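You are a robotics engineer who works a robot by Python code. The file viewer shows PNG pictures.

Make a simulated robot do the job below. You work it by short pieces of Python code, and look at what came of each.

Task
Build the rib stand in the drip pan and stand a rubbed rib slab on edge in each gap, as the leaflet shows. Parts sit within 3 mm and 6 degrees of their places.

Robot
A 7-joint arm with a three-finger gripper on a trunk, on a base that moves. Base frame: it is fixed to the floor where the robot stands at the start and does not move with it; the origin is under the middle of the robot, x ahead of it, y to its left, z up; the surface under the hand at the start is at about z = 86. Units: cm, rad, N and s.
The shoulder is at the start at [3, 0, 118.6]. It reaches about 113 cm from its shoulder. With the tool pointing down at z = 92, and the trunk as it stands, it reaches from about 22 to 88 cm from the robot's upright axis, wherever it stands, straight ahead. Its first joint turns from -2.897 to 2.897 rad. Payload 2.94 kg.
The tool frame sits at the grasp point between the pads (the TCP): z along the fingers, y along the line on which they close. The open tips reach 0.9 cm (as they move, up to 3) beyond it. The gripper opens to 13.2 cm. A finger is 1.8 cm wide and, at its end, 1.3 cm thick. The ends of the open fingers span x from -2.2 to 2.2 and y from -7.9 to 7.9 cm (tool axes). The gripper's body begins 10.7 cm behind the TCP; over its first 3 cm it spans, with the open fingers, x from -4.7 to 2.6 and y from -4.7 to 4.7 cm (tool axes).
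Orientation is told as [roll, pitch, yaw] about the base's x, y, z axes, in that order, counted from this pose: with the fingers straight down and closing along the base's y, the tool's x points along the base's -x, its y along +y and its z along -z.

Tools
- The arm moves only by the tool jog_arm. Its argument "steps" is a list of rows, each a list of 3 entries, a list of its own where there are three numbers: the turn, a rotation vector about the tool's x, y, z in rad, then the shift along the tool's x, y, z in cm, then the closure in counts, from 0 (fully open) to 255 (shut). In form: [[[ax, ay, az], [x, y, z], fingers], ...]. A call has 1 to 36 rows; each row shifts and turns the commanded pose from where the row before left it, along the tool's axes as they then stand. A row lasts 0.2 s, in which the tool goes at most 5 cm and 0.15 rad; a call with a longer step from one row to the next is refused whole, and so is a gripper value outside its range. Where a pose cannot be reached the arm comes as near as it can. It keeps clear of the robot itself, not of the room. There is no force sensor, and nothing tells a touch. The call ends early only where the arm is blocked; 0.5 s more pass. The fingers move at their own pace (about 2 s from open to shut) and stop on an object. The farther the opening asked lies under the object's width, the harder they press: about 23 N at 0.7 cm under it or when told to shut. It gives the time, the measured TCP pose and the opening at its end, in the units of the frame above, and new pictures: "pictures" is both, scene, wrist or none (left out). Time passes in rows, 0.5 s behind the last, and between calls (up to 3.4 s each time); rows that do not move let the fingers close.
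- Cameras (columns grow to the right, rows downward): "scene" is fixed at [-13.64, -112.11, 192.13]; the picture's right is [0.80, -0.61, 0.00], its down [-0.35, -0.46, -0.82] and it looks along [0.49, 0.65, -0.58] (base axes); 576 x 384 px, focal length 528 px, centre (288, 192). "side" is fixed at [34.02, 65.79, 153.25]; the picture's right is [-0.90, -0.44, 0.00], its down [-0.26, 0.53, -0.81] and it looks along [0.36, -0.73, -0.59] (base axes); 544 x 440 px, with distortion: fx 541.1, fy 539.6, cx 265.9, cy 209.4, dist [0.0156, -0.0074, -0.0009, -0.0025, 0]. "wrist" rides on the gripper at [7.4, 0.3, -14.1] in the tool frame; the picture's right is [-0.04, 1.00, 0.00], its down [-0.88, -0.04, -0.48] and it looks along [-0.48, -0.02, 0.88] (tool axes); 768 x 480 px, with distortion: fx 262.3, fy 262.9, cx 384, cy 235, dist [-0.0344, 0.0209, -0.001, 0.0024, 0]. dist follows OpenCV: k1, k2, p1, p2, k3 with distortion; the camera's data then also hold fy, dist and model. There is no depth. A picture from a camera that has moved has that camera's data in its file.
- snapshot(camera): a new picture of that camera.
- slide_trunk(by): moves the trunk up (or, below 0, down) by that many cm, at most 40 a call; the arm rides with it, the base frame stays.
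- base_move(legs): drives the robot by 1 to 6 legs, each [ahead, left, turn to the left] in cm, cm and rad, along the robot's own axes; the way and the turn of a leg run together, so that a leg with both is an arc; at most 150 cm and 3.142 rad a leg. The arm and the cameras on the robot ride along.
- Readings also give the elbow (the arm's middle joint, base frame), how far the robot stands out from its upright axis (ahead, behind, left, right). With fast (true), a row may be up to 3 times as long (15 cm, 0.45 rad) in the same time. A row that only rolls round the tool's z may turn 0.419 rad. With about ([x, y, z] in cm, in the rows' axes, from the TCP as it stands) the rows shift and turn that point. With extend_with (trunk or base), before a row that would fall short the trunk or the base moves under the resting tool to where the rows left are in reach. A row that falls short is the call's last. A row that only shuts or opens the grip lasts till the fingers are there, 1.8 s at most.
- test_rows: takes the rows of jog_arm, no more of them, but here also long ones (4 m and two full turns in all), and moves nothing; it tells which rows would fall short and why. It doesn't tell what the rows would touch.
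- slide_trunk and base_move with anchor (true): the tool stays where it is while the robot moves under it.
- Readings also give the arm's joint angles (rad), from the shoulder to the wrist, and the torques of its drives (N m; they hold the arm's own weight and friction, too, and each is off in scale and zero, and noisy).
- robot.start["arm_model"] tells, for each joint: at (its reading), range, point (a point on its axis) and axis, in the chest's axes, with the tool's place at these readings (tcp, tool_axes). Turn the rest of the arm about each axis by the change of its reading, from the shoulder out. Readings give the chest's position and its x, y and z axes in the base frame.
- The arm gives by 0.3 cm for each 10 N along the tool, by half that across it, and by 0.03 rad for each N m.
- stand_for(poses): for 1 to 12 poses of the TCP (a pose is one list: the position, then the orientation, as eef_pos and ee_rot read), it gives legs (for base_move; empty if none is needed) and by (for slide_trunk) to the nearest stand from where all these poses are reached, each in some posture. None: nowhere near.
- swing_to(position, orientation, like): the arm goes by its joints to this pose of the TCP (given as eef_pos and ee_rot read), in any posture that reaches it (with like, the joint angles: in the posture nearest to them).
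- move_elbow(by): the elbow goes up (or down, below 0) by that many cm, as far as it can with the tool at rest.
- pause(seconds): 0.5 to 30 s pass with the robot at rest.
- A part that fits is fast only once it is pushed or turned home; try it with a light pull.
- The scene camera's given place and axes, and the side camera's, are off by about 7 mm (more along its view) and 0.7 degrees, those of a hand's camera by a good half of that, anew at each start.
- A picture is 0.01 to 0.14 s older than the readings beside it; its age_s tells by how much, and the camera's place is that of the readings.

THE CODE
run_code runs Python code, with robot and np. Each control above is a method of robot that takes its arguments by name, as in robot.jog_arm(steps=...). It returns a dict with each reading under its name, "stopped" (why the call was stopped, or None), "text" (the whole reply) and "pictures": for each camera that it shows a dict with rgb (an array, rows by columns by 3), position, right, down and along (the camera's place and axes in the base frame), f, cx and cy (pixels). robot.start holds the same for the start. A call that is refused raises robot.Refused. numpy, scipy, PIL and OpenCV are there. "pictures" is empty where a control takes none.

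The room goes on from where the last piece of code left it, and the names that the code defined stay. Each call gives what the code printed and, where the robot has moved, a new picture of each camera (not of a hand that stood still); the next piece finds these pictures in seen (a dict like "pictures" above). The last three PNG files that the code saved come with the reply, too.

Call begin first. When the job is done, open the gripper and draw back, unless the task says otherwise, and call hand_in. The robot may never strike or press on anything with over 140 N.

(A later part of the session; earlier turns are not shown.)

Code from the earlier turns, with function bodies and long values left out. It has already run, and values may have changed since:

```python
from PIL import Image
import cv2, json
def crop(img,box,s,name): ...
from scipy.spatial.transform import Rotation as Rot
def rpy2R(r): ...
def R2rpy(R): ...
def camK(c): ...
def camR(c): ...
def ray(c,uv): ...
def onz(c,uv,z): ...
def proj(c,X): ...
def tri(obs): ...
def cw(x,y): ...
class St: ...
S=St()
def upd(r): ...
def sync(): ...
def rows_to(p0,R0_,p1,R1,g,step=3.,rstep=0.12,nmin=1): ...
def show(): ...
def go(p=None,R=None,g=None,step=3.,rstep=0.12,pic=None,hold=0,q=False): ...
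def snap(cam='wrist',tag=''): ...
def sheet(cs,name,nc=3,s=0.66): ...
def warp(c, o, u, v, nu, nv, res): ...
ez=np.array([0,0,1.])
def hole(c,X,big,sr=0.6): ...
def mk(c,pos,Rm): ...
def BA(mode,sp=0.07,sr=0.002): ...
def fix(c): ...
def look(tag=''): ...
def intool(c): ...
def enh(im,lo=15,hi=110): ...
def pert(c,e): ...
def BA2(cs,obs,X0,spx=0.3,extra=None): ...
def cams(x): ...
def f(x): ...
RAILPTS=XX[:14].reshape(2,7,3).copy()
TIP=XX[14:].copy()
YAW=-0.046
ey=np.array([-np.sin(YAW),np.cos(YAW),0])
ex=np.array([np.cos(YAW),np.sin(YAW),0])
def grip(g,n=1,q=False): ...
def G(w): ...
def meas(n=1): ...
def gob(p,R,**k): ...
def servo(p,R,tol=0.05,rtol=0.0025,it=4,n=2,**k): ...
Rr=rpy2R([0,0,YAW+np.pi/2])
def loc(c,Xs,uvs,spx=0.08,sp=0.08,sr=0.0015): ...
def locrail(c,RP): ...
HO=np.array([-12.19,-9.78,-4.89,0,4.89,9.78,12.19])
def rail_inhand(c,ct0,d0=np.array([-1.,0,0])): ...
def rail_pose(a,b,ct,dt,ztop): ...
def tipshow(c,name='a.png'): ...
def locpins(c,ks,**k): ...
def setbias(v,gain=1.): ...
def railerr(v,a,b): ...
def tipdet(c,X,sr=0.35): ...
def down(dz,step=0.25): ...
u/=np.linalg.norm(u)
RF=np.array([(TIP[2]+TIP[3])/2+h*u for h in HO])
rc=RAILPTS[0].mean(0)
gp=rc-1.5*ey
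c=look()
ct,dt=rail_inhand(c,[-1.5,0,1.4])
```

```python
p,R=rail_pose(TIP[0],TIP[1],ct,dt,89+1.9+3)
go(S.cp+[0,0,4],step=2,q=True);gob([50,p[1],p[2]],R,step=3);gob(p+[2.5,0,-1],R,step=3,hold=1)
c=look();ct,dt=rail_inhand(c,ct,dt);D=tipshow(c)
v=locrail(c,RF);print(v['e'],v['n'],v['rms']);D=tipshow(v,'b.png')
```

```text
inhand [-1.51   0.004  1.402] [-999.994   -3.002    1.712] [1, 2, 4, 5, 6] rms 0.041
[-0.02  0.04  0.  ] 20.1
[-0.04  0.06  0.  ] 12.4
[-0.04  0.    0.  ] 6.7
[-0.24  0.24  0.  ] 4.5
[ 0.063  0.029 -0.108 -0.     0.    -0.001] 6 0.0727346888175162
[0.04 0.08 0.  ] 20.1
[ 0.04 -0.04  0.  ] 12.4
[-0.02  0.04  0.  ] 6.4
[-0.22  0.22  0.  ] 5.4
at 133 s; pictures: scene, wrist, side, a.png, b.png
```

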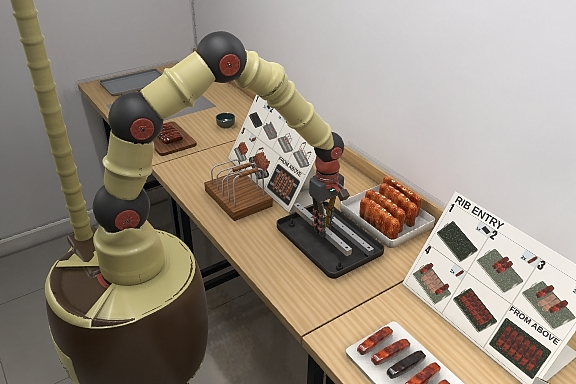

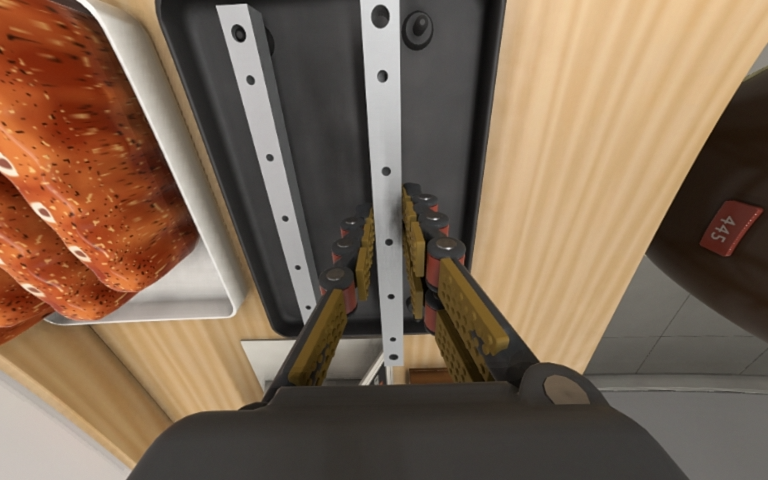

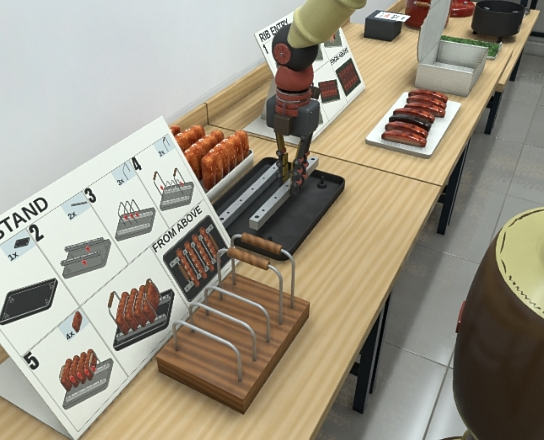

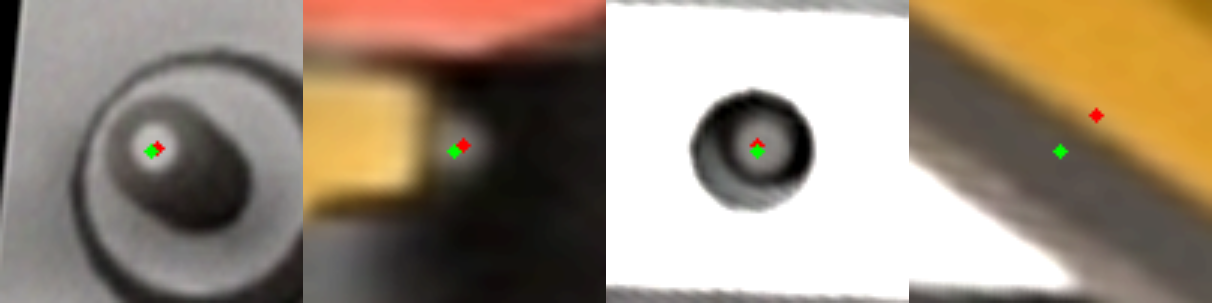

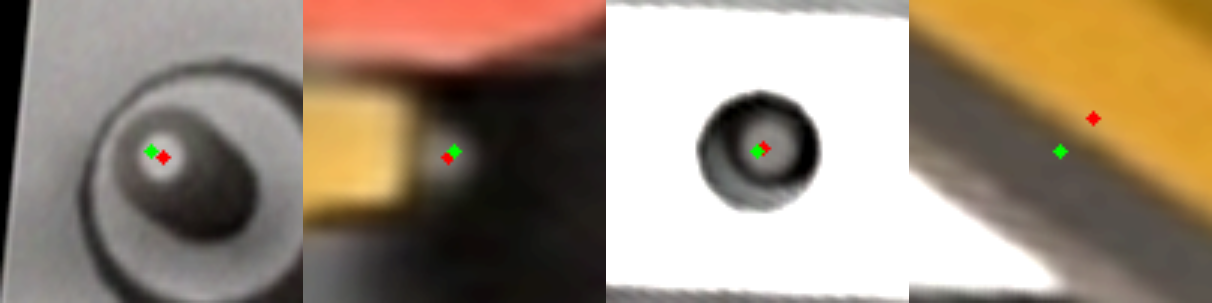

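```python
RF[:,2]=89.11
v=locrail(c,RF);print(v['e'],v['n'],v['rms']);D=tipshow(v,'b.png');setbias(v)
p,R=rail_pose(TIP[0],TIP[1],ct,dt,89+1.9+0.6)
gob(p+[0,0,1],R,step=1.5);gob(p,R,step=0.5,hold=1)
for i in range(5):
    c=look();v=locrail(c,RF);print(v['n'],v['rms']);e=railerr(v,TIP[0],TIP[1]);em=np.mean(e,0)*[1,1,0];dy=(e[1][0]-e[0][0])/24.4
    if np.abs(em).max()<0.06 and abs(dy)<0.003: break
    go(S.cp-0.8*em,Rot.from_rotvec([0,0,dy*0.8]).as_matrix()@S.cR,hold=1,q=True)
assert np.abs(np.array(e)[:,:2]).max()<0.14
for dz in (0.5,0.4,0.4,0.4):
    c=down(dz);ct,dt=rail_inhand(c,ct,dt);railerr(locrail(c,RF),TIP[0],TIP[1])
    if c['tp'][2]-S.cp[2]>0.45: break
```

```text
[ 0.062  0.03  -0.025 -0.001 -0.    -0.001] 6 0.07279332057253492
[0.04 0.06 0.  ] 20.2
[0.04 0.04 0.  ] 12.3
[0.02 0.04 0.  ] 6.6
[-0.18  0.3   0.  ] 5.4
7 0.06672754372656402
hole - tip [ 0.145 -0.177  2.373] [-0.028 -0.173  2.564]
7 0.06855468515190113
hole - tip [0.063 0.022 2.38 ] [0.102 0.018 2.525]
7 0.07279490286826741
hole - tip [-0.038 -0.054  2.454] [-0.002 -0.059  2.618]
z [ 68.25 -20.19  92.45] lag [0.15 0.11 0.21] [3. 2. 4.] tq [0.45, -25.95, -22.25, -9.27, 0.03, 0.02, -0.06] w 1.79
inhand [-1.511  0.003  1.403] [-999.994   -3.114    1.656] [1, 2, 4, 5, 6] rms 0.039
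hole - tip [-0.083 -0.012  1.866] [-0.031 -0.017  2.022]
z [ 68.25 -20.32  91.95] lag [ 0.16 -0.02  0.11] [ 5. -3.  6.] tq [1.21, -24.24, -21.02, -8.34, -0.63, 0.75, 0.06] w 1.79
inhand [-1.515  0.005  1.415] [-999.985   -2.846    4.691] [1, 2, 3, 4, 5, 6] rms 0.084
hole - tip [-0.039 -0.015  1.554] [-0.018 -0.019  1.692]
z [ 68.22 -20.33  91.54] lag [ 0.12 -0.03  0.11] [ 5. -2.  4.] tq [2.31, -24.76, -20.91, -8.29, -0.5, 0.72, -0.05] w 1.79
inhand [-1.518  0.004  1.415] [-999.98    -2.828    5.624] [1, 2, 3, 4, 5, 6] rms 0.082
hole - tip [-0.04  -0.013  1.109] [ 0.003 -0.018  1.228]
z [ 68.2  -20.29  91.12] lag [0.1  0.02 0.08] [ 3. -0.  4.] tq [1.04, -25.01, -21.57, -8.75, -0.48, 0.52, 0.08] w 1.79
inhand [-1.518  0.004  1.413] [-999.976   -3.041    6.233] [1, 2, 3, 4, 5, 6] rms 0.085
hole - tip [-0.033 -0.013  0.685] [ 0.008 -0.017  0.752]
at 138 s; pictures: scene, wrist, side, b.png
```

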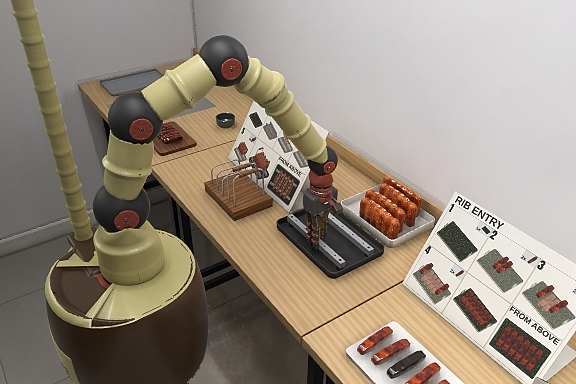

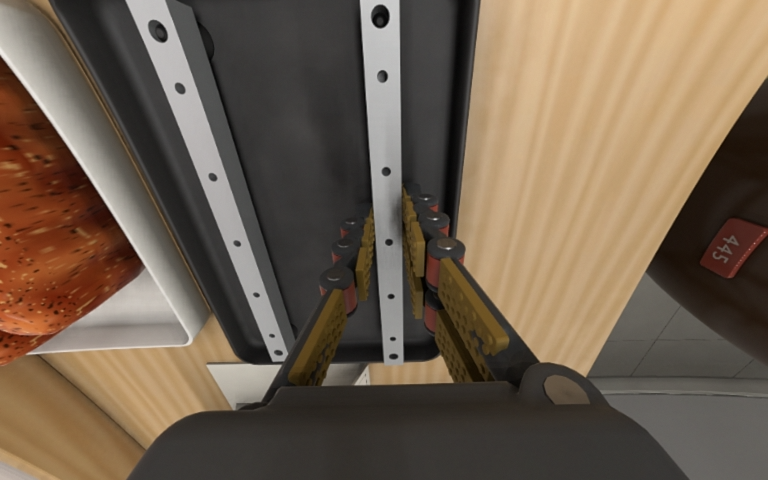

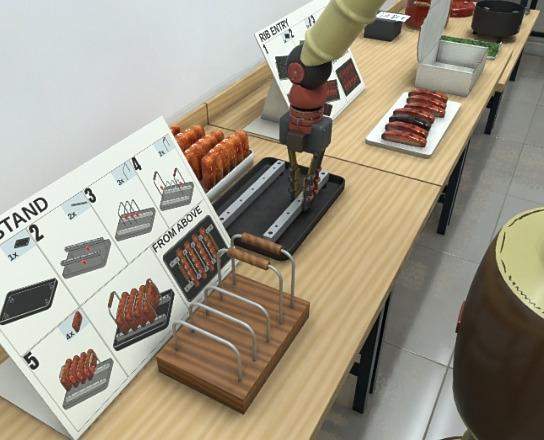

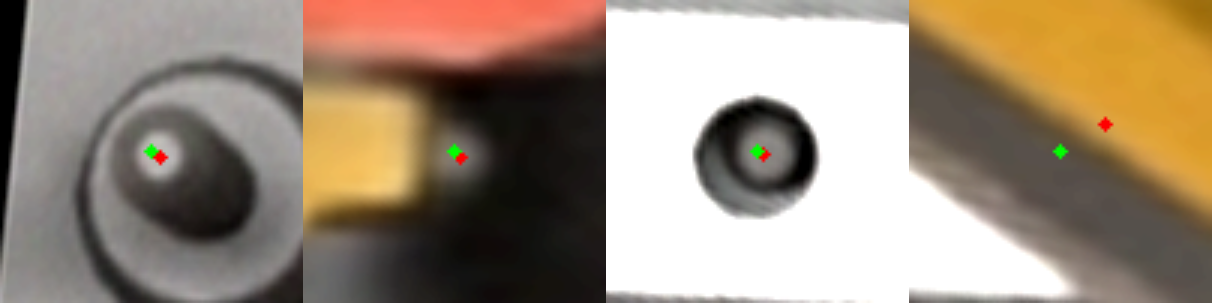

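```python
for dz in (0.35,0.3,0.25,0.2,0.2,0.2):
    c=down(dz);ct,dt=rail_inhand(c,ct,dt);railerr(locrail(c,RF),TIP[0],TIP[1])
    if c['tp'][2]-S.cp[2]>0.6: break
c=down(-(c['tp'][2]-S.cp[2]-0.2))
grip(G(3.2),2)
go(S.cp+[0,0,2],step=1,q=True);go(S.cp+[0,0,4],step=2,hold=1)
c=look()
u=(TIP[1]-TIP[0]);u/=np.linalg.norm(u)
RN=np.array([(TIP[0]+TIP[1])/2+h*u for h in HO]);RN[:,2]=89.11
RR=np.r_[RN,RF]
for k in range(14):
    h=hole(c,RR[k],k%7 in(0,6),0.3)
    if h: print(k,h[2]-RR[k],h[1])
RV=[c]
```

```text
z [ 68.32 -20.18  90.74] lag [0.22 0.12 0.05] [ 3. -1.  5.] tq [0.35, -25.61, -20.6, -7.84, -0.01, 0.64, -0.07] w 1.79
inhand [-1.519  0.004  1.415] [-999.976   -3.121    6.209] [1, 2, 3, 4, 5, 6] rms 0.08
hole - tip [-0.035  0.071  0.322] [0.009 0.067 0.345]
z [ 68.31 -20.27  90.61] lag [0.21 0.03 0.23] [2. 2. 4.] tq [0.31, -26.0, -21.67, -8.85, -0.11, 0.07, 0.0] w 1.79
inhand [-1.523  0.005  1.416] [-999.957   -3.285    8.728] [1, 2, 3, 4, 5, 6] rms 0.088
hole - tip [-0.022  0.006  0.117] [0.016 0.002 0.094]
z [ 68.3  -20.28  90.61] lag [0.21 0.02 0.47] [3. 1. 4.] tq [1.38, -22.94, -20.39, -8.74, -0.08, -0.19, -0.14] w 1.79
inhand [-1.523  0.007  1.417] [-999.95    -3.284    9.416] [1, 2, 3, 4, 5, 6] rms 0.081
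hole - tip [-0.029 -0.01   0.117] [ 0.012 -0.014  0.098]
z [ 68.3  -20.28  90.61] lag [0.21 0.02 0.67] [3. 0. 4.] tq [0.96, -20.5, -18.15, -7.75, -0.05, -0.29, -0.09] w 1.79
inhand [-1.523  0.008  1.418] [-999.951   -3.19     9.386] [1, 2, 3, 4, 5, 6] rms 0.084
hole - tip [-0.03  -0.01   0.105] [ 0.011 -0.014  0.089]
z [ 68.3  -20.28  90.63] lag [0.21 0.02 0.23] [3. 2. 4.] tq [0.92, -26.26, -21.87, -8.88, -0.15, 0.19, -0.04] w 1.79
t 142.6 pos [ 68.16 -20.19  90.66] rpy [0.002, -0.009, 1.525] w 3.26 | err [0.067 0.11  0.253] [0.003 0.002 0.004]
t 144.4 pos [ 68.47 -19.99  96.52] rpy [0.003, -0.009, 1.525] w 3.26 | err [0.377 0.31  0.113] [0.003 0.003 0.004]
0 [ 0.01  -0.024  0.   ] 0.8521386925320173
1 [ 0.01  -0.035  0.   ] 0.5260755393631723
2 [ 0.013 -0.026  0.   ] 0.5329141460624014
3 [ 0.019 -0.019  0.   ] 0.5117915094184763
4 [ 0.046 -0.01   0.   ] 0.5097125430630071
5 [ 0.048 -0.004  0.   ] 0.5222490720164367
6 [ 0.051 -0.013  0.   ] 0.8186671986963832
7 [ 0.03  -0.035  0.   ] 0.8456729246156339
8 [ 0.036 -0.044  0.   ] 0.522598230390334
9 [ 0.043 -0.038  0.   ] 0.5223194485393299
10 [ 0.057 -0.028  0.   ] 0.5168770315971114
11 [ 0.058 -0.015  0.   ] 0.5080536595643936
12 [ 0.075 -0.005  0.   ] 0.5203342730800856
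at 144 s; pictures: scene, wrist, side
```

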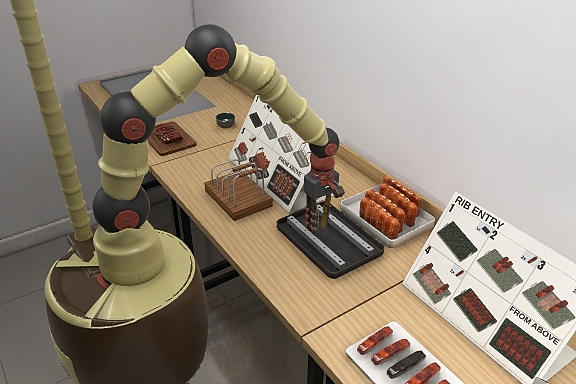

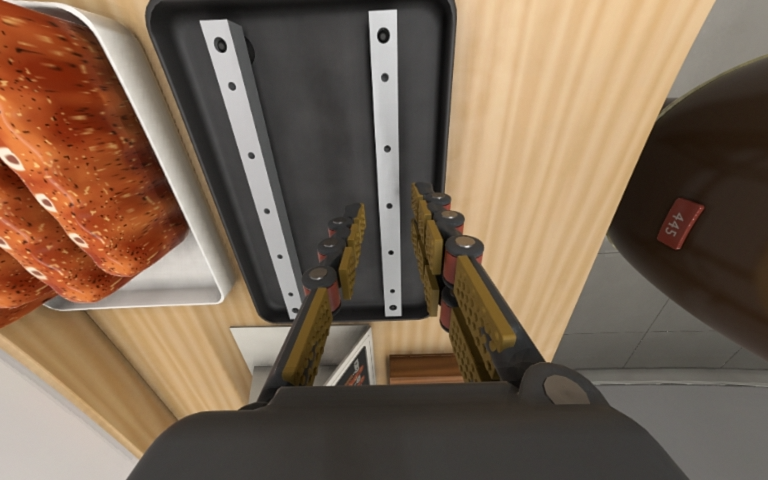

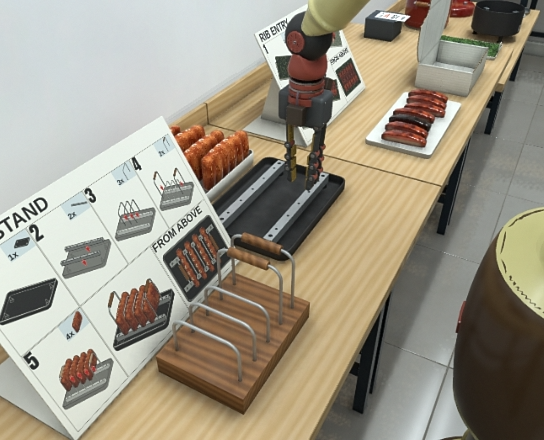

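```python
S.g=G(9)
gob([68,-19,103],Rr,step=3)
for p,o in [([70,-19,102],[0,0,YAW]),([73,-14,97],[0,0,YAW]),([73,-24,97],[0,0,YAW]),([76,-19,99],[0,0.15,YAW])]:
    gob(p,o,hold=1);RV.append(look('rails'))
gob([66,-10,110],[0,0,YAW])
HV=[]
for p,o in [([62,2,109],[0,0,YAW]),([63,17,109],[0,0,YAW]),([62,30,109],[0,0,YAW]),([56,18,107],[0,-0.3,YAW]),([60,10,110],[0,0,YAW+1.2]),([60,24,110],[0,0,YAW-1.2])]:
    gob(p,o,hold=1);HV.append(look('hoops'))
gob([60,20,110],[0,0,YAW])
sheet(HV,'a.png',2,1)
```

```text
at 172 s; pictures: scene, wrist, side, a.png
```

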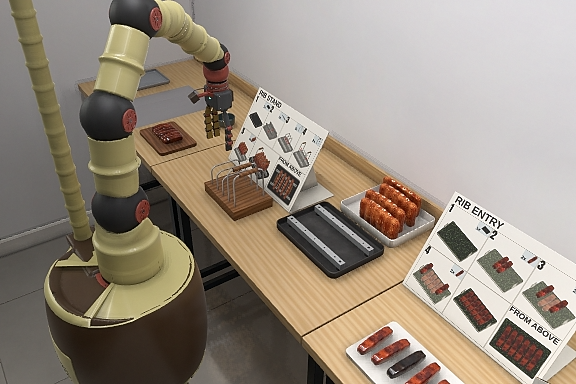

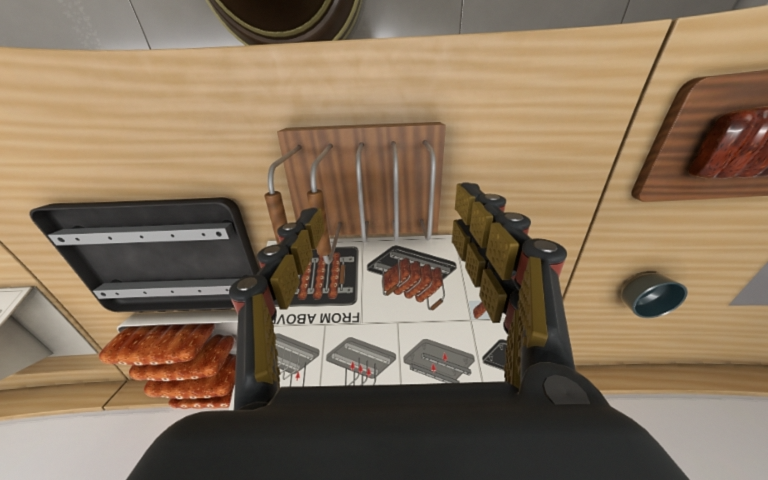

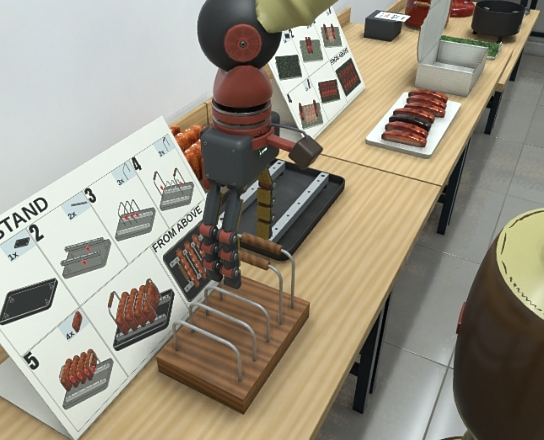

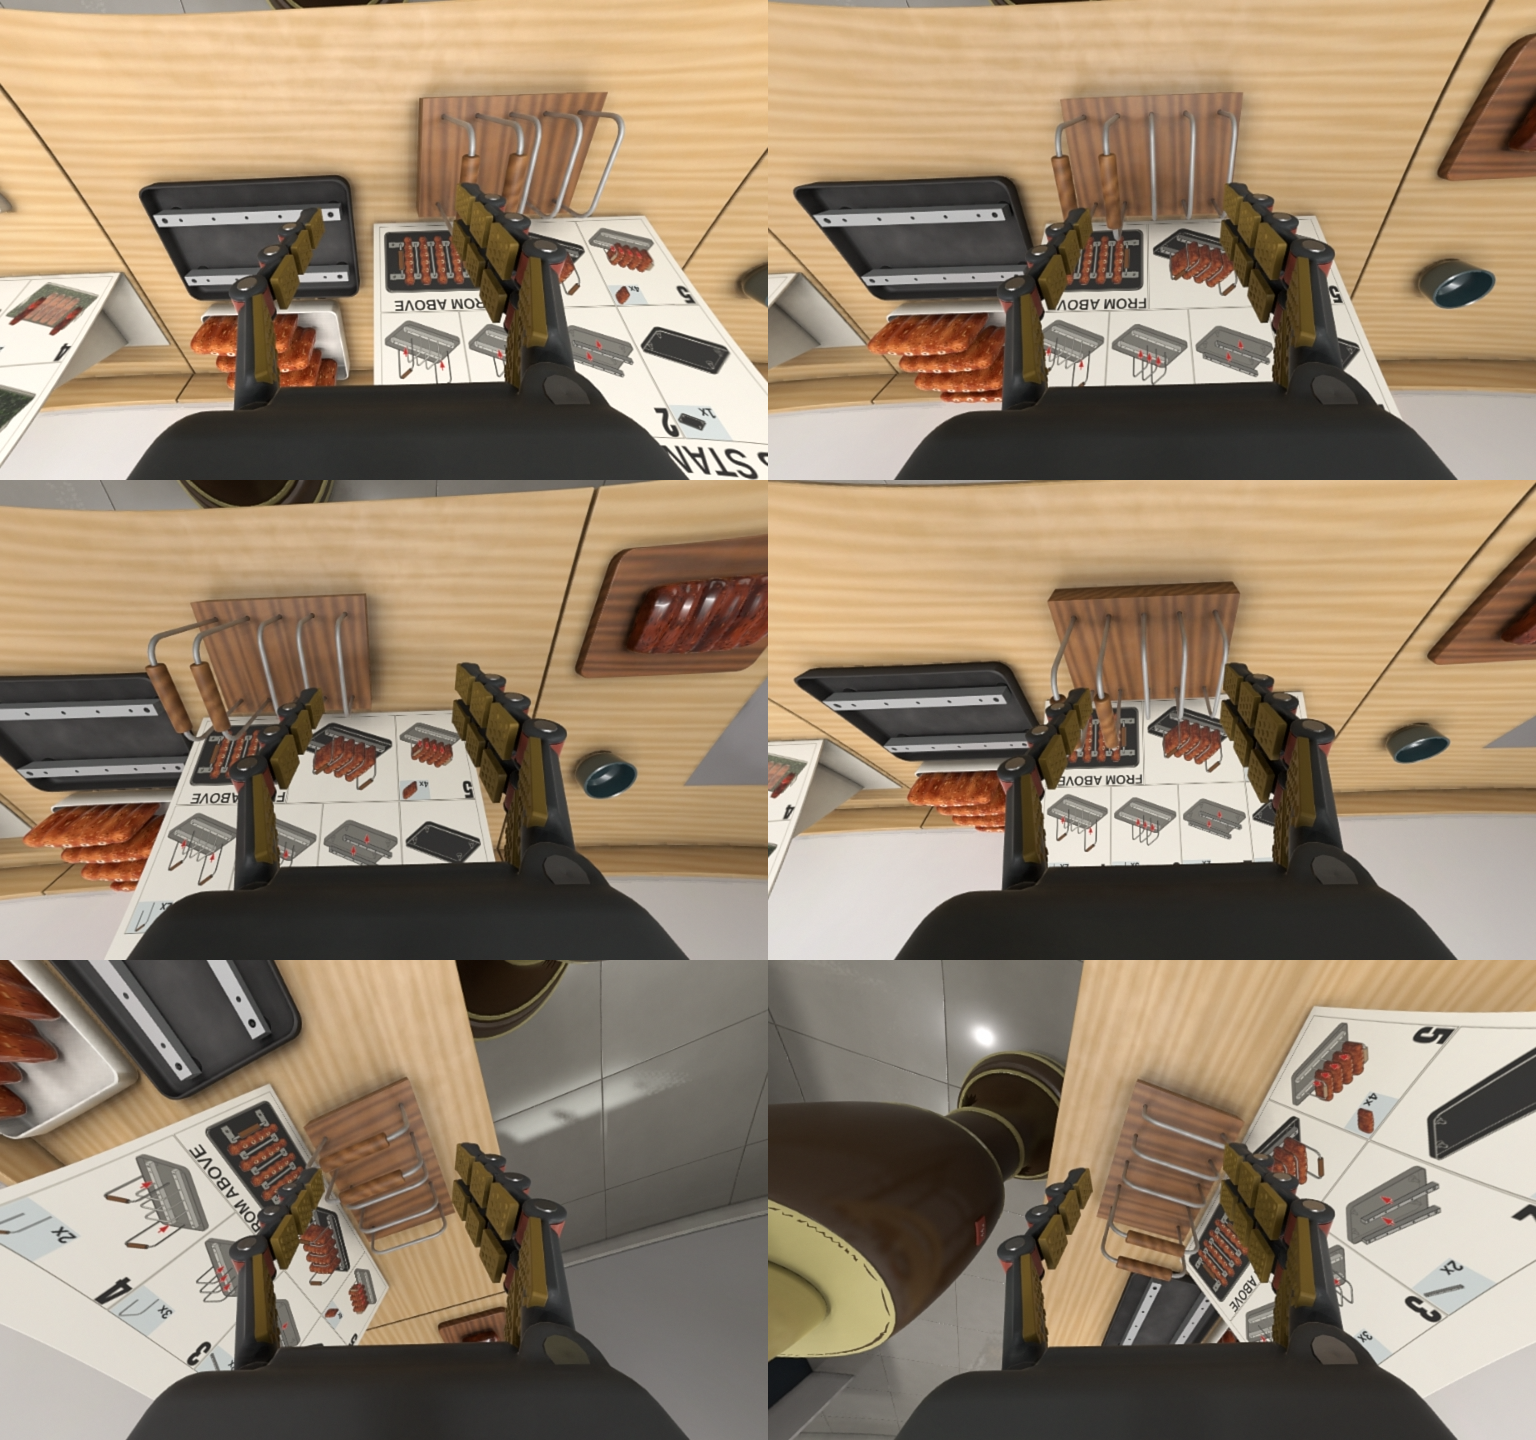

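```python
ob=[]
for v,c in enumerate(RV):
    for k,X in enumerate(RR):
        h=hole(c,X,k%7 in(0,6),0.3)
        if h: ob.append((v,k,h[0]))
def ext(X): return np.r_[(np.linalg.norm(X[0]-X[6])-24.38)/0.01,(np.linalg.norm(X[7]-X[13])-24.38)/0.01,(X[:,2]-X[:,2].mean())/0.02]
RR2,e=BA2(RV,ob,RR,0.08,ext);print(len(ob),RR2-RR,e);print(np.linalg.norm(RR2[7:]-RR2[:7],axis=1))
cor=[{0:(420,98),1:(1061-768,99),2:(191,602-480),3:(1048-768,601-480),4:(408,1078-960),5:(1099-768,1216-960)},{0:(607,92),1:(1242-768,93),2:(365,594-480),3:(1239-768,592-480),5:(1137-768,1081-960)}]
for d in cor: print(tri([(HV[v],uv) for v,uv in d.items()]))
legs=[{0:(443,117),1:(1084-768,118),2:(215,621-480),3:(1075-768,619-480)},{0:(582,113),1:(1221-768,113),2:(343,615-480),3:(1215-768,613-480)}]
for d in legs: print(tri([(HV[v],uv) for v,uv in d.items()]))
```

```text
px rms 0.03675445775381136
56 [[ 0.014  0.008  0.011]
 [ 0.012 -0.008  0.007]
 [ 0.013 -0.002  0.01 ]
 [ 0.012  0.002  0.014]
 [ 0.018  0.007  0.009]
 [ 0.018  0.024  0.003]
 [ 0.016  0.008  0.005]
 [-0.     0.013  0.028]
 [ 0.006 -0.004  0.025]
 [ 0.016 -0.007  0.015]
 [ 0.019 -0.003  0.014]
 [ 0.018  0.004  0.01 ]
 [ 0.033  0.013  0.008]
 [-0.238  0.023  0.012]] [[-0.001  0.021 -0.01   0.001  0.001  0.001]
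 [ 0.012 -0.099 -0.024 -0.    -0.    -0.001]
 [ 0.005 -0.011 -0.071  0.    -0.001  0.   ]
 [-0.064  0.034  0.065  0.    -0.    -0.   ]
 [ 0.039  0.022  0.04   0.001  0.001 -0.   ]]
[10.982 10.988 10.997 11.    10.992 11.005 10.735]
(array([55.407,  6.614, 89.042]), [array([0.816, 0.246]), array([-1.088,  0.86 ]), array([0.817, 1.523]), array([ 0.038, -0.19 ]), array([-0.834, -0.043]), array([-2.075, -0.95 ])])
(array([56.468, 27.683, 89.237]), [array([-1.234, -0.71 ]), array([ 0.034, -0.741]), array([-0.547,  1.715]), array([1.113, 1.008]), array([-0.72, -0.88])])
(array([57.547,  9.123, 89.638]), [array([ 0.18 , -0.272]), array([-0.419, -0.   ]), array([ 0.732, -0.176]), array([-0.328,  0.503])])
(array([58.314, 25.041, 90.014]), [array([-0.245, -1.104]), array([-1.123, -0.599]), array([0.953, 0.149]), array([0.468, 1.688])])
at 172 s; pictures: none, as the robot has not moved
```

```python
RR=RR2.copy();RR[13]=RR[6]+(RR[12]-RR[5])
B0=np.array([57.6,9.1,89.1])
def grid(im,o,res,nu,nv,a0,b0,sb=-1,step=1):
    im=im.copy()
    for a in np.arange(-30,130,step):
        i=int(round((a-a0)/res+(nu-1)/2))
        if 0<=i<nu: cv2.line(im,(i,0),(i,8),(0,0,255),1);cv2.putText(im,'%g'%a,(i-6,20),0,0.33,(0,0,255))
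    for b in np.arange(-60,130,step):
        j=int(round(sb*(b-b0)/res+(nv-1)/2))
        if 0<=j<nv: cv2.line(im,(0,j),(8,j),(0,0,255),1);cv2.putText(im,'%g'%b,(10,j+4),0,0.33,(0,0,255))
    return im
def vplane(c,o,z0=95,nu=400,nv=400,res=0.04):
    o=np.array([o[0],o[1],z0]);return grid(warp(c,o,ex,-ez,nu,nv,res)[0],o,res,nu,nv,0,z0)
rows=[]
for k,vs in [(0,(0,2,5,1)),(4,(0,1,4,2)),(2,(0,2,4,5))]:
    o=B0+ey*4*k+ex*5.5
    rows.append(np.hstack([vplane(HV[v],o) for v in vs]))
Image.fromarray(np.vstack(rows)).save('a.png')
```

```text
at 172 s; pictures: a.png
```

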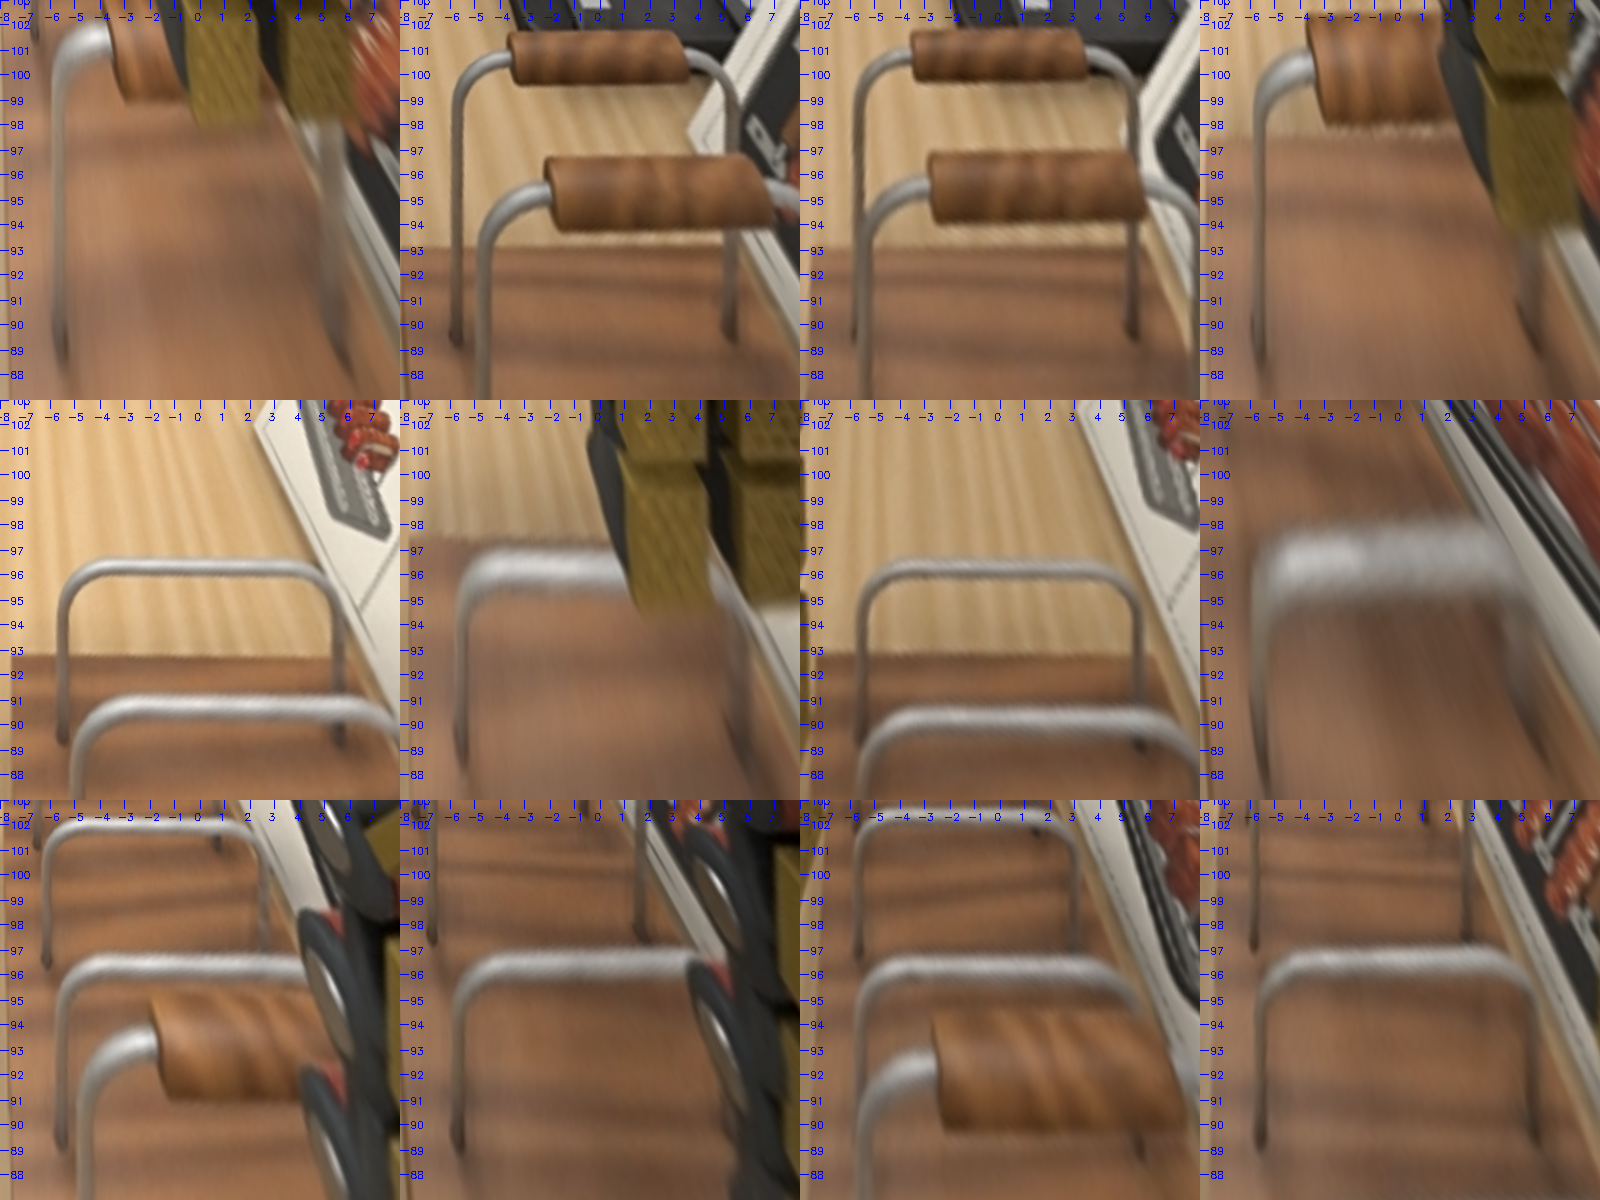

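```python
Rh=rpy2R([0,0,YAW])
HC=[B0+ey*4*k+ex*5.47 for k in range(5)]
for k in range(5): HC[k][2]=100.6 if k<2 else 96.35
def barfit(c,ctr,xs,half=0.6,name=None):
    # centre of a grey wire on wood, in the level plane through ctr; returns offsets along ey at stations xs
    res=0.01;out=[]
    for x_ in xs:
        im,Gd=warp(c,ctr+ex*x_,ey,ex,int(2*half/res)+1,31,res);pr=im.astype(float).mean(0);s=(pr[:,0]-pr[:,2])/(pr.sum(1)+1)
        lo=np.percentile(s,12);hi=np.percentile(s,75);wt=np.clip((hi*.8+lo*.2-s)/(0.6*(hi-lo)),0,1)
        a=(np.arange(len(s))-(len(s)-1)/2)*res
        out.append(((wt*a).sum()/wt.sum(),wt.sum()*res))
    return np.array(out)
grip(G(1.6),q=True)
gp=HC[4]+[0,0,1.6]
gob(gp+[0,0,8],Rh);gob(gp+[0,0,2.5],Rh,step=1.5,hold=1);show()
c=look();print(c['tp']-gp,barfit(c,HC[4],[-3.5,-3,-2.5,-2,-1,0,1,2]))
crop(c['rgb'],(300,60,480,330),4,'a.png')
```

```text
t 176.5 pos [ 63.5   24.75 100.43] rpy [0.005, 0.005, -0.04] w 1.63 | err [-0.183  0.141  0.14 ] [0.001 0.005 0.007]
[-0.325 -0.013  2.5  ] [[-0.091  0.493]
 [-0.098  0.495]
 [-0.105  0.518]
 [-0.11   0.511]
 [-0.123  0.496]
 [-0.126  0.523]
 [-0.137  0.511]
 [-0.137  0.551]]
at 176 s; pictures: scene, wrist, side, a.png
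```

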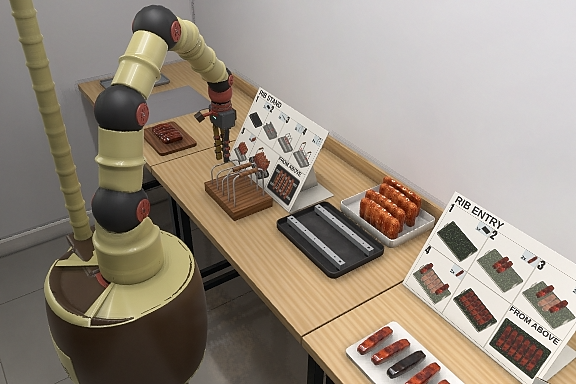

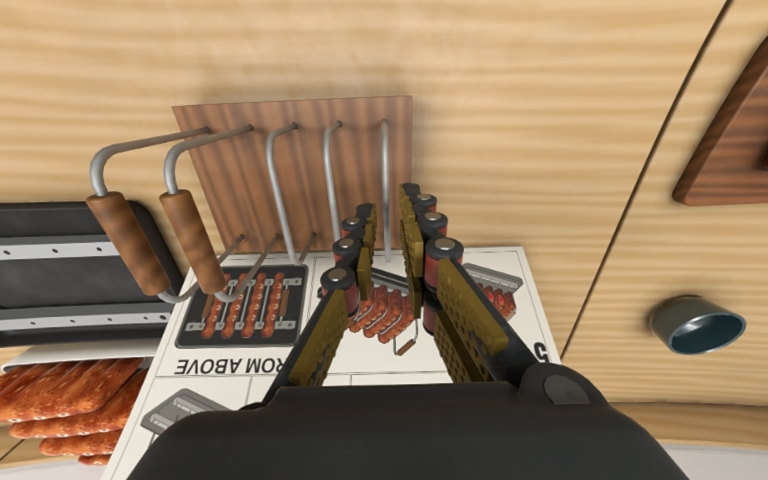

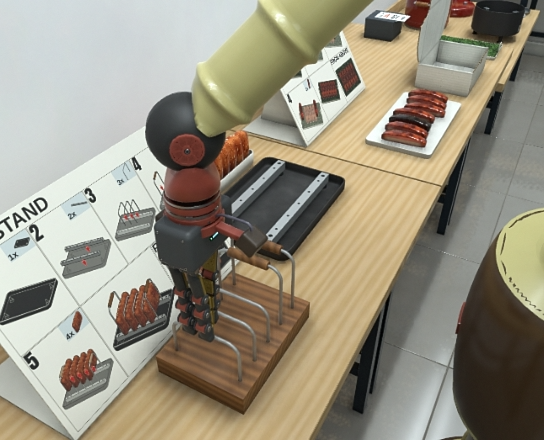

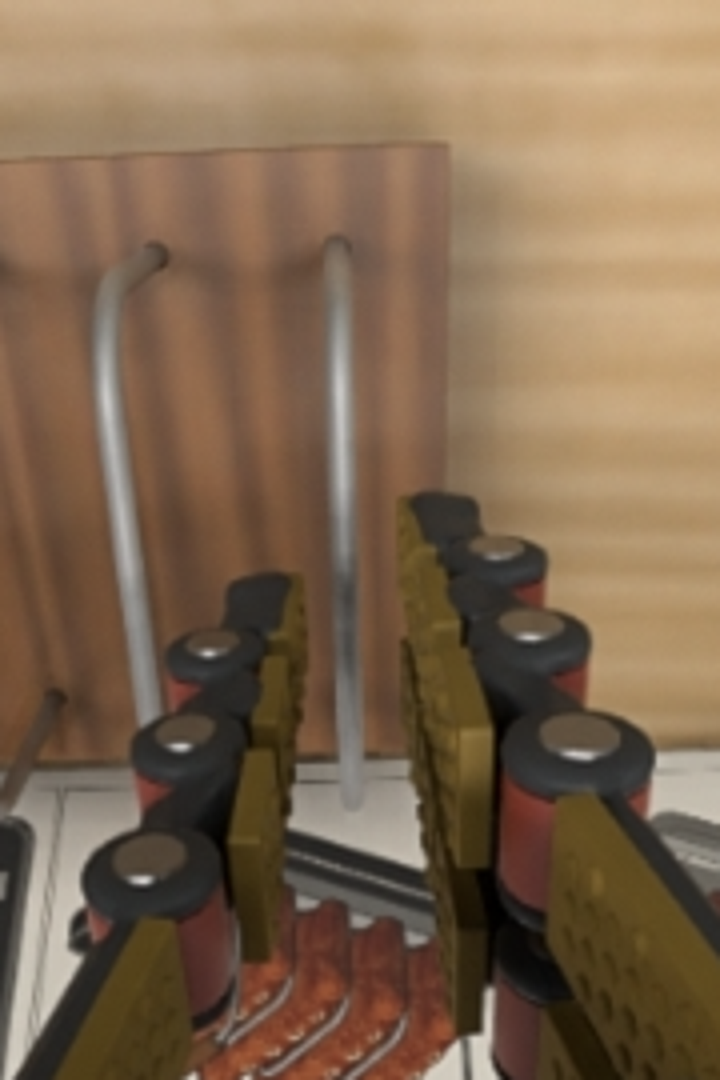

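```python
def bar_tool(c,ctr,xs=(-3.5,-3,-2.5,-2,-1,0,1),half=0.55):
    o=barfit(c,ctr,xs,half);X=np.array([ctr+ex*x_+ey*a for x_,a in zip(xs,o[:,0])]);Xt=(X-c['tp'])@c['tR']
    k,b=np.polyfit(Xt[:,0],Xt[:,1],1);return b,k,Xt[:,2].mean(),o[:,1].mean()
def centre_bar(ctr,**kw):
    for i in range(5):
        c=look();b,k,z,d=bar_tool(c,ctr,**kw);ex_=(c['tR'].T@(ctr-c['tp']))[0];print('bar y %.3f slope %.4f z %.2f d %.2f x %.2f'%(b,k,z,d,ex_),R2rpy(c['tR']))
        if abs(b)<0.04 and abs(k)<0.004: break
        go(S.cp+c['tR']@np.array([0.8*ex_*(abs(ex_)>0.1),0.8*b,0]),S.cR@Rot.from_rotvec([0,0,0.8*k]).as_matrix(),hold=1,q=True)
    return c
HC[4]=HC[4]-0.13*ey;gp=HC[4]+[0,0,1.6]
setbias(c);Rh=rpy2R([0,0,-0.052])
gob(gp+[0,0,1.5],Rh,step=1,hold=1);c=centre_bar(HC[4])
go(S.cp-[0,0,c['tp'][2]-gp[2]],step=0.5,hold=1);c=centre_bar(HC[4])
```

```text
bar y 0.133 slope 0.0066 z 3.15 d 0.48 x 0.09 [-0.001 -0.002 -0.051]
bar y -0.032 slope -0.0063 z 3.34 d 0.49 x 0.07 [-0.002 -0.003 -0.06 ]
bar y 0.066 slope -0.0036 z 3.22 d 0.48 x 0.12 [-0.001 -0.001 -0.059]
bar y 0.082 slope 0.0039 z 3.17 d 0.49 x 0.02 [-0.002 -0.    -0.05 ]
bar y 0.039 slope 0.0042 z 3.08 d 0.48 x 0.02 [-0.003 -0.    -0.049]
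t 181.2 pos [63.76 24.78 98.08] rpy [0.0, -0.003, -0.06] w 1.63 | err [-0.16   0.052  0.271] [0.001 0.001 0.002]
bar y -0.064 slope -0.0047 z 1.73 d 0.48 x -0.03 [ 0.001 -0.003 -0.059]
bar y -0.029 slope 0.0054 z 1.52 d 0.49 x -0.07 [ 0.002 -0.003 -0.05 ]
bar y -0.031 slope -0.0028 z 1.62 d 0.49 x -0.11 [ 0.    -0.002 -0.057]
at 183 s; pictures: scene, wrist, side
```

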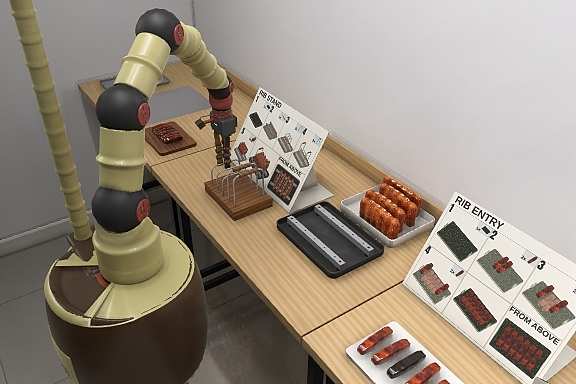

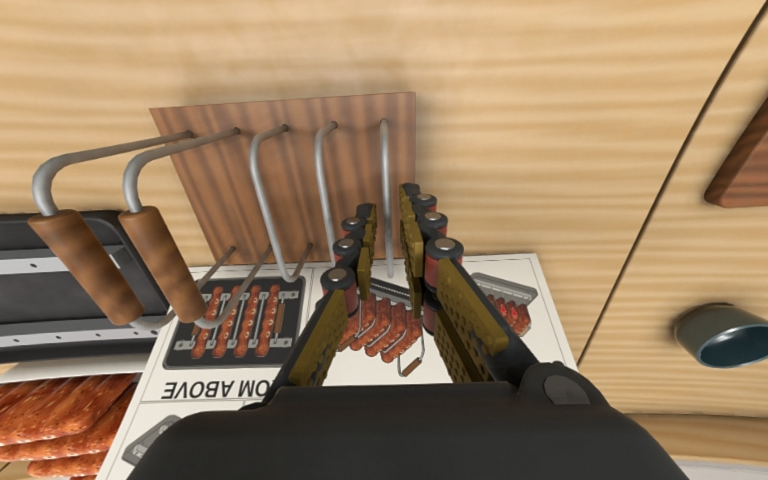

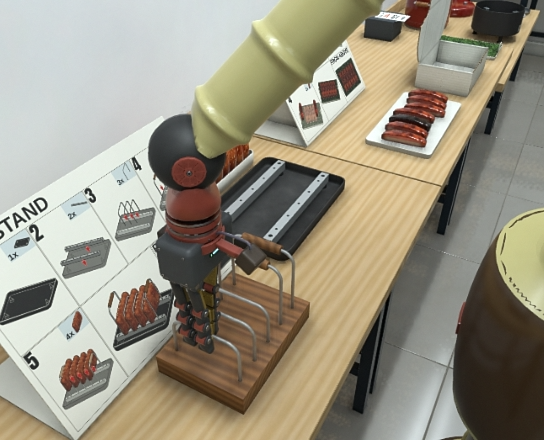

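```python
cpre=c
grip(255,3);cg=look();print(cg['tp'])
SS=[snap('side')]
for dz in (0.5,0.7,0.8,0.8,1.2):
    c=down(-dz);SS.append(snap('side'))
Image.fromarray(np.vstack([np.hstack([cv2.resize(c_['rgb'][290:420,150:290],None,fx=3.5,fy=3.5,interpolation=cv2.INTER_CUBIC) for c_ in SS[i:i+3]]) for i in(0,3)])).save('a.png')
```

```text
t 184.0 pos [63.7  24.66 97.96] rpy [0.0, -0.001, -0.057] w 0.43 | err [-0.215  0.007  0.151] [0.001 0.003 0.006]
[63.673 24.691 97.981]
z [63.61 24.68 98.49] lag [-0.3   0.02  0.18] [0. 3. 6.] tq [1.05, -26.47, -23.0, -10.89, 0.07, -0.06, -0.02] w 0.43
z [63.54 24.69 99.27] lag [-0.38  0.04  0.26] [0. 2. 5.] tq [0.11, -25.9, -22.12, -10.44, 0.01, 0.19, -0.04] w 0.43
z [63.62 24.81 99.97] lag [-0.29  0.15  0.16] [2. 3. 5.] tq [1.14, -26.54, -22.33, -10.64, 0.0, 0.04, -0.04] w 0.43
z [ 63.76  24.79 100.91] lag [-0.15  0.14  0.3 ] [-0.  7.  4.] tq [0.91, -25.81, -22.99, -11.45, -0.1, -0.17, -0.03] w 0.43
z [ 63.86  24.86 102.03] lag [-0.06  0.2   0.22] [1. 3. 5.] tq [0.6, -25.61, -22.88, -11.32, -0.02, 0.05, -0.04] w 0.43
at 190 s; pictures: scene, wrist, side, a.png
```

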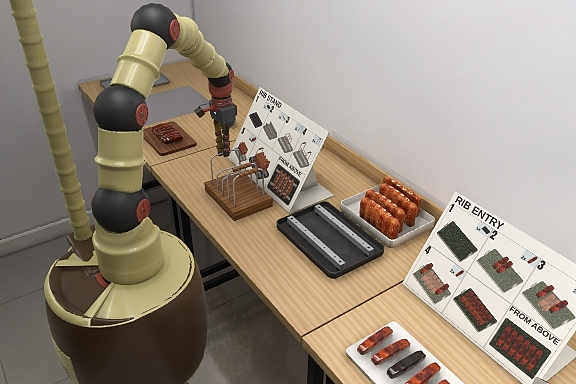

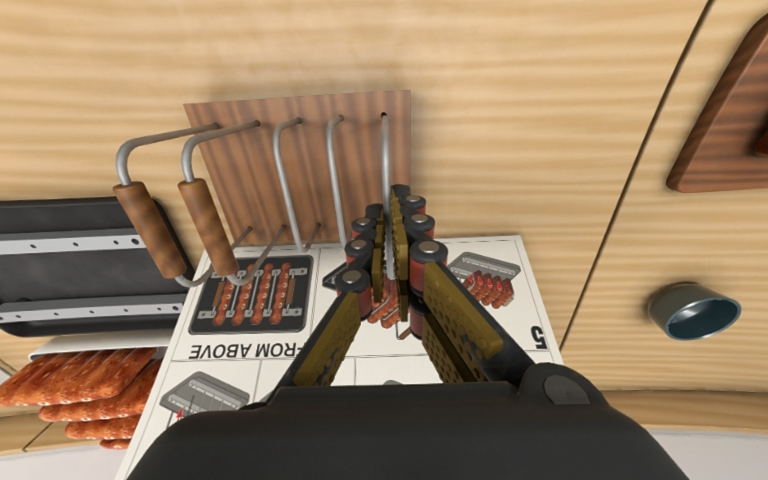

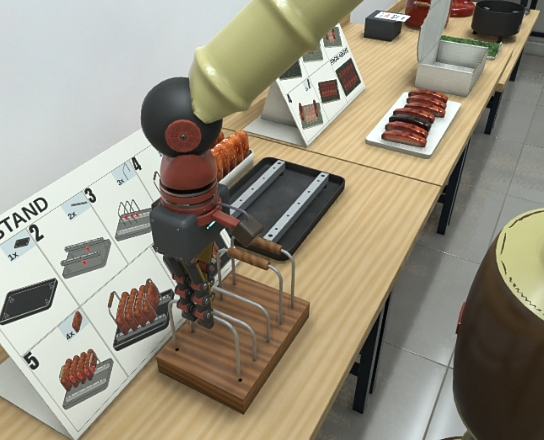

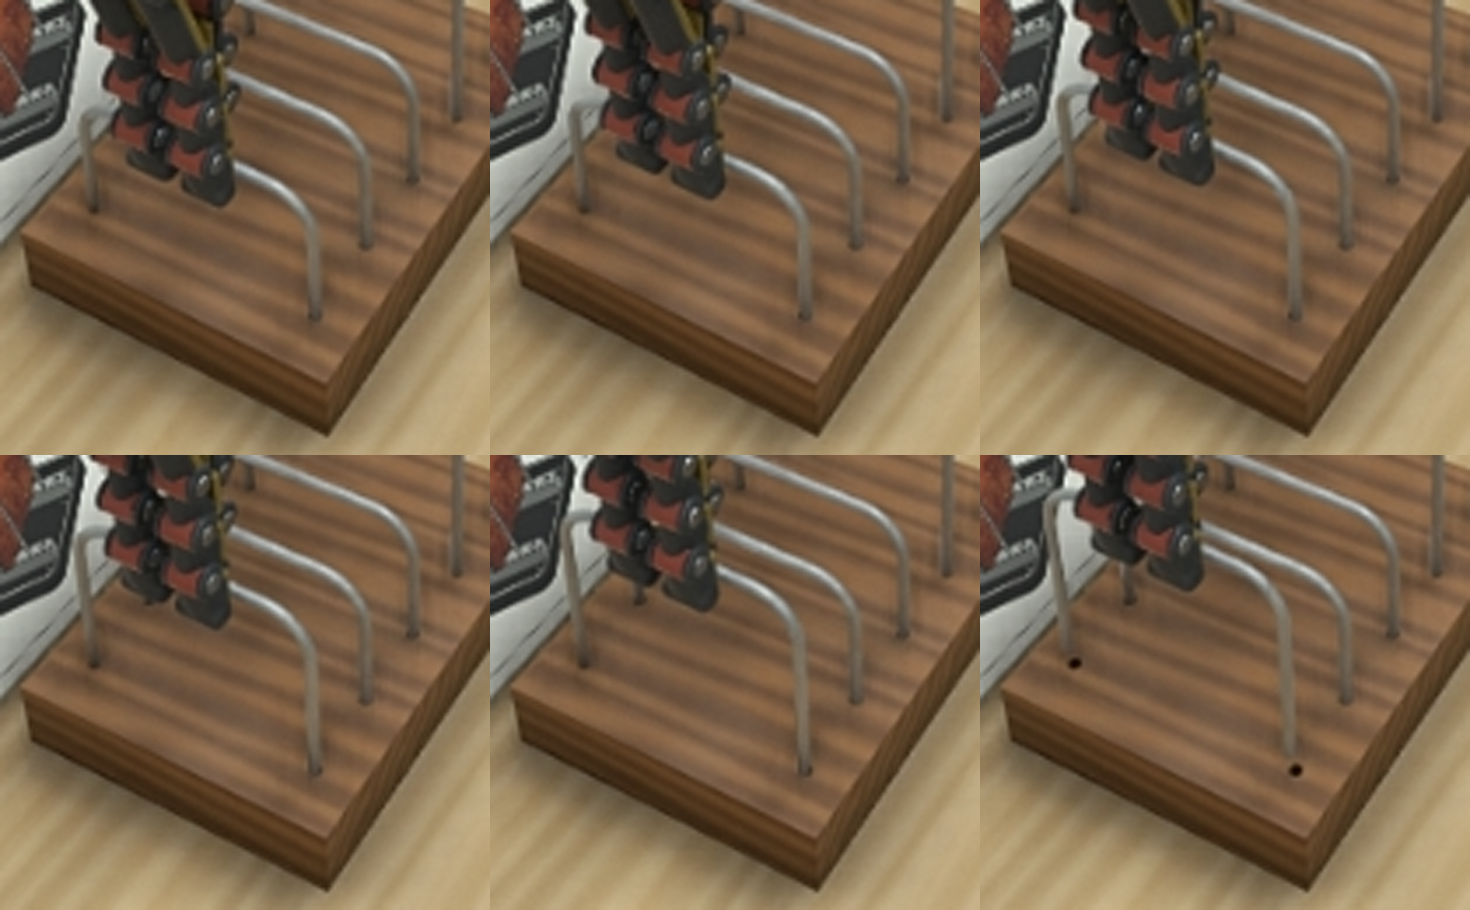

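```python
cup=c
go(S.cp+[0,0,8],step=2,q=True)
gob([48,37,134],[0,0,0.45],step=3.5,hold=2);show()
c=look();sv=snap('side');u=proj(sv,c['tp']+[0,0,-6])[0].astype(int);print(u)
crop(sv['rgb'],(u[0]-120,u[1]-110,u[0]+120,u[1]+110),5,'a.png')
crop(c['rgb'],(340,70,440,310),5,'b.png')
```

```text
t 193.6 pos [ 48.09  36.92 134.08] rpy [-0.002, -0.006, 0.452] w 0.43 | err [-0.118  0.13   0.24 ] [ 0.002 -0.002  0.008]
[266 228]
at 194 s; pictures: scene, wrist, side, a.png, b.png
```

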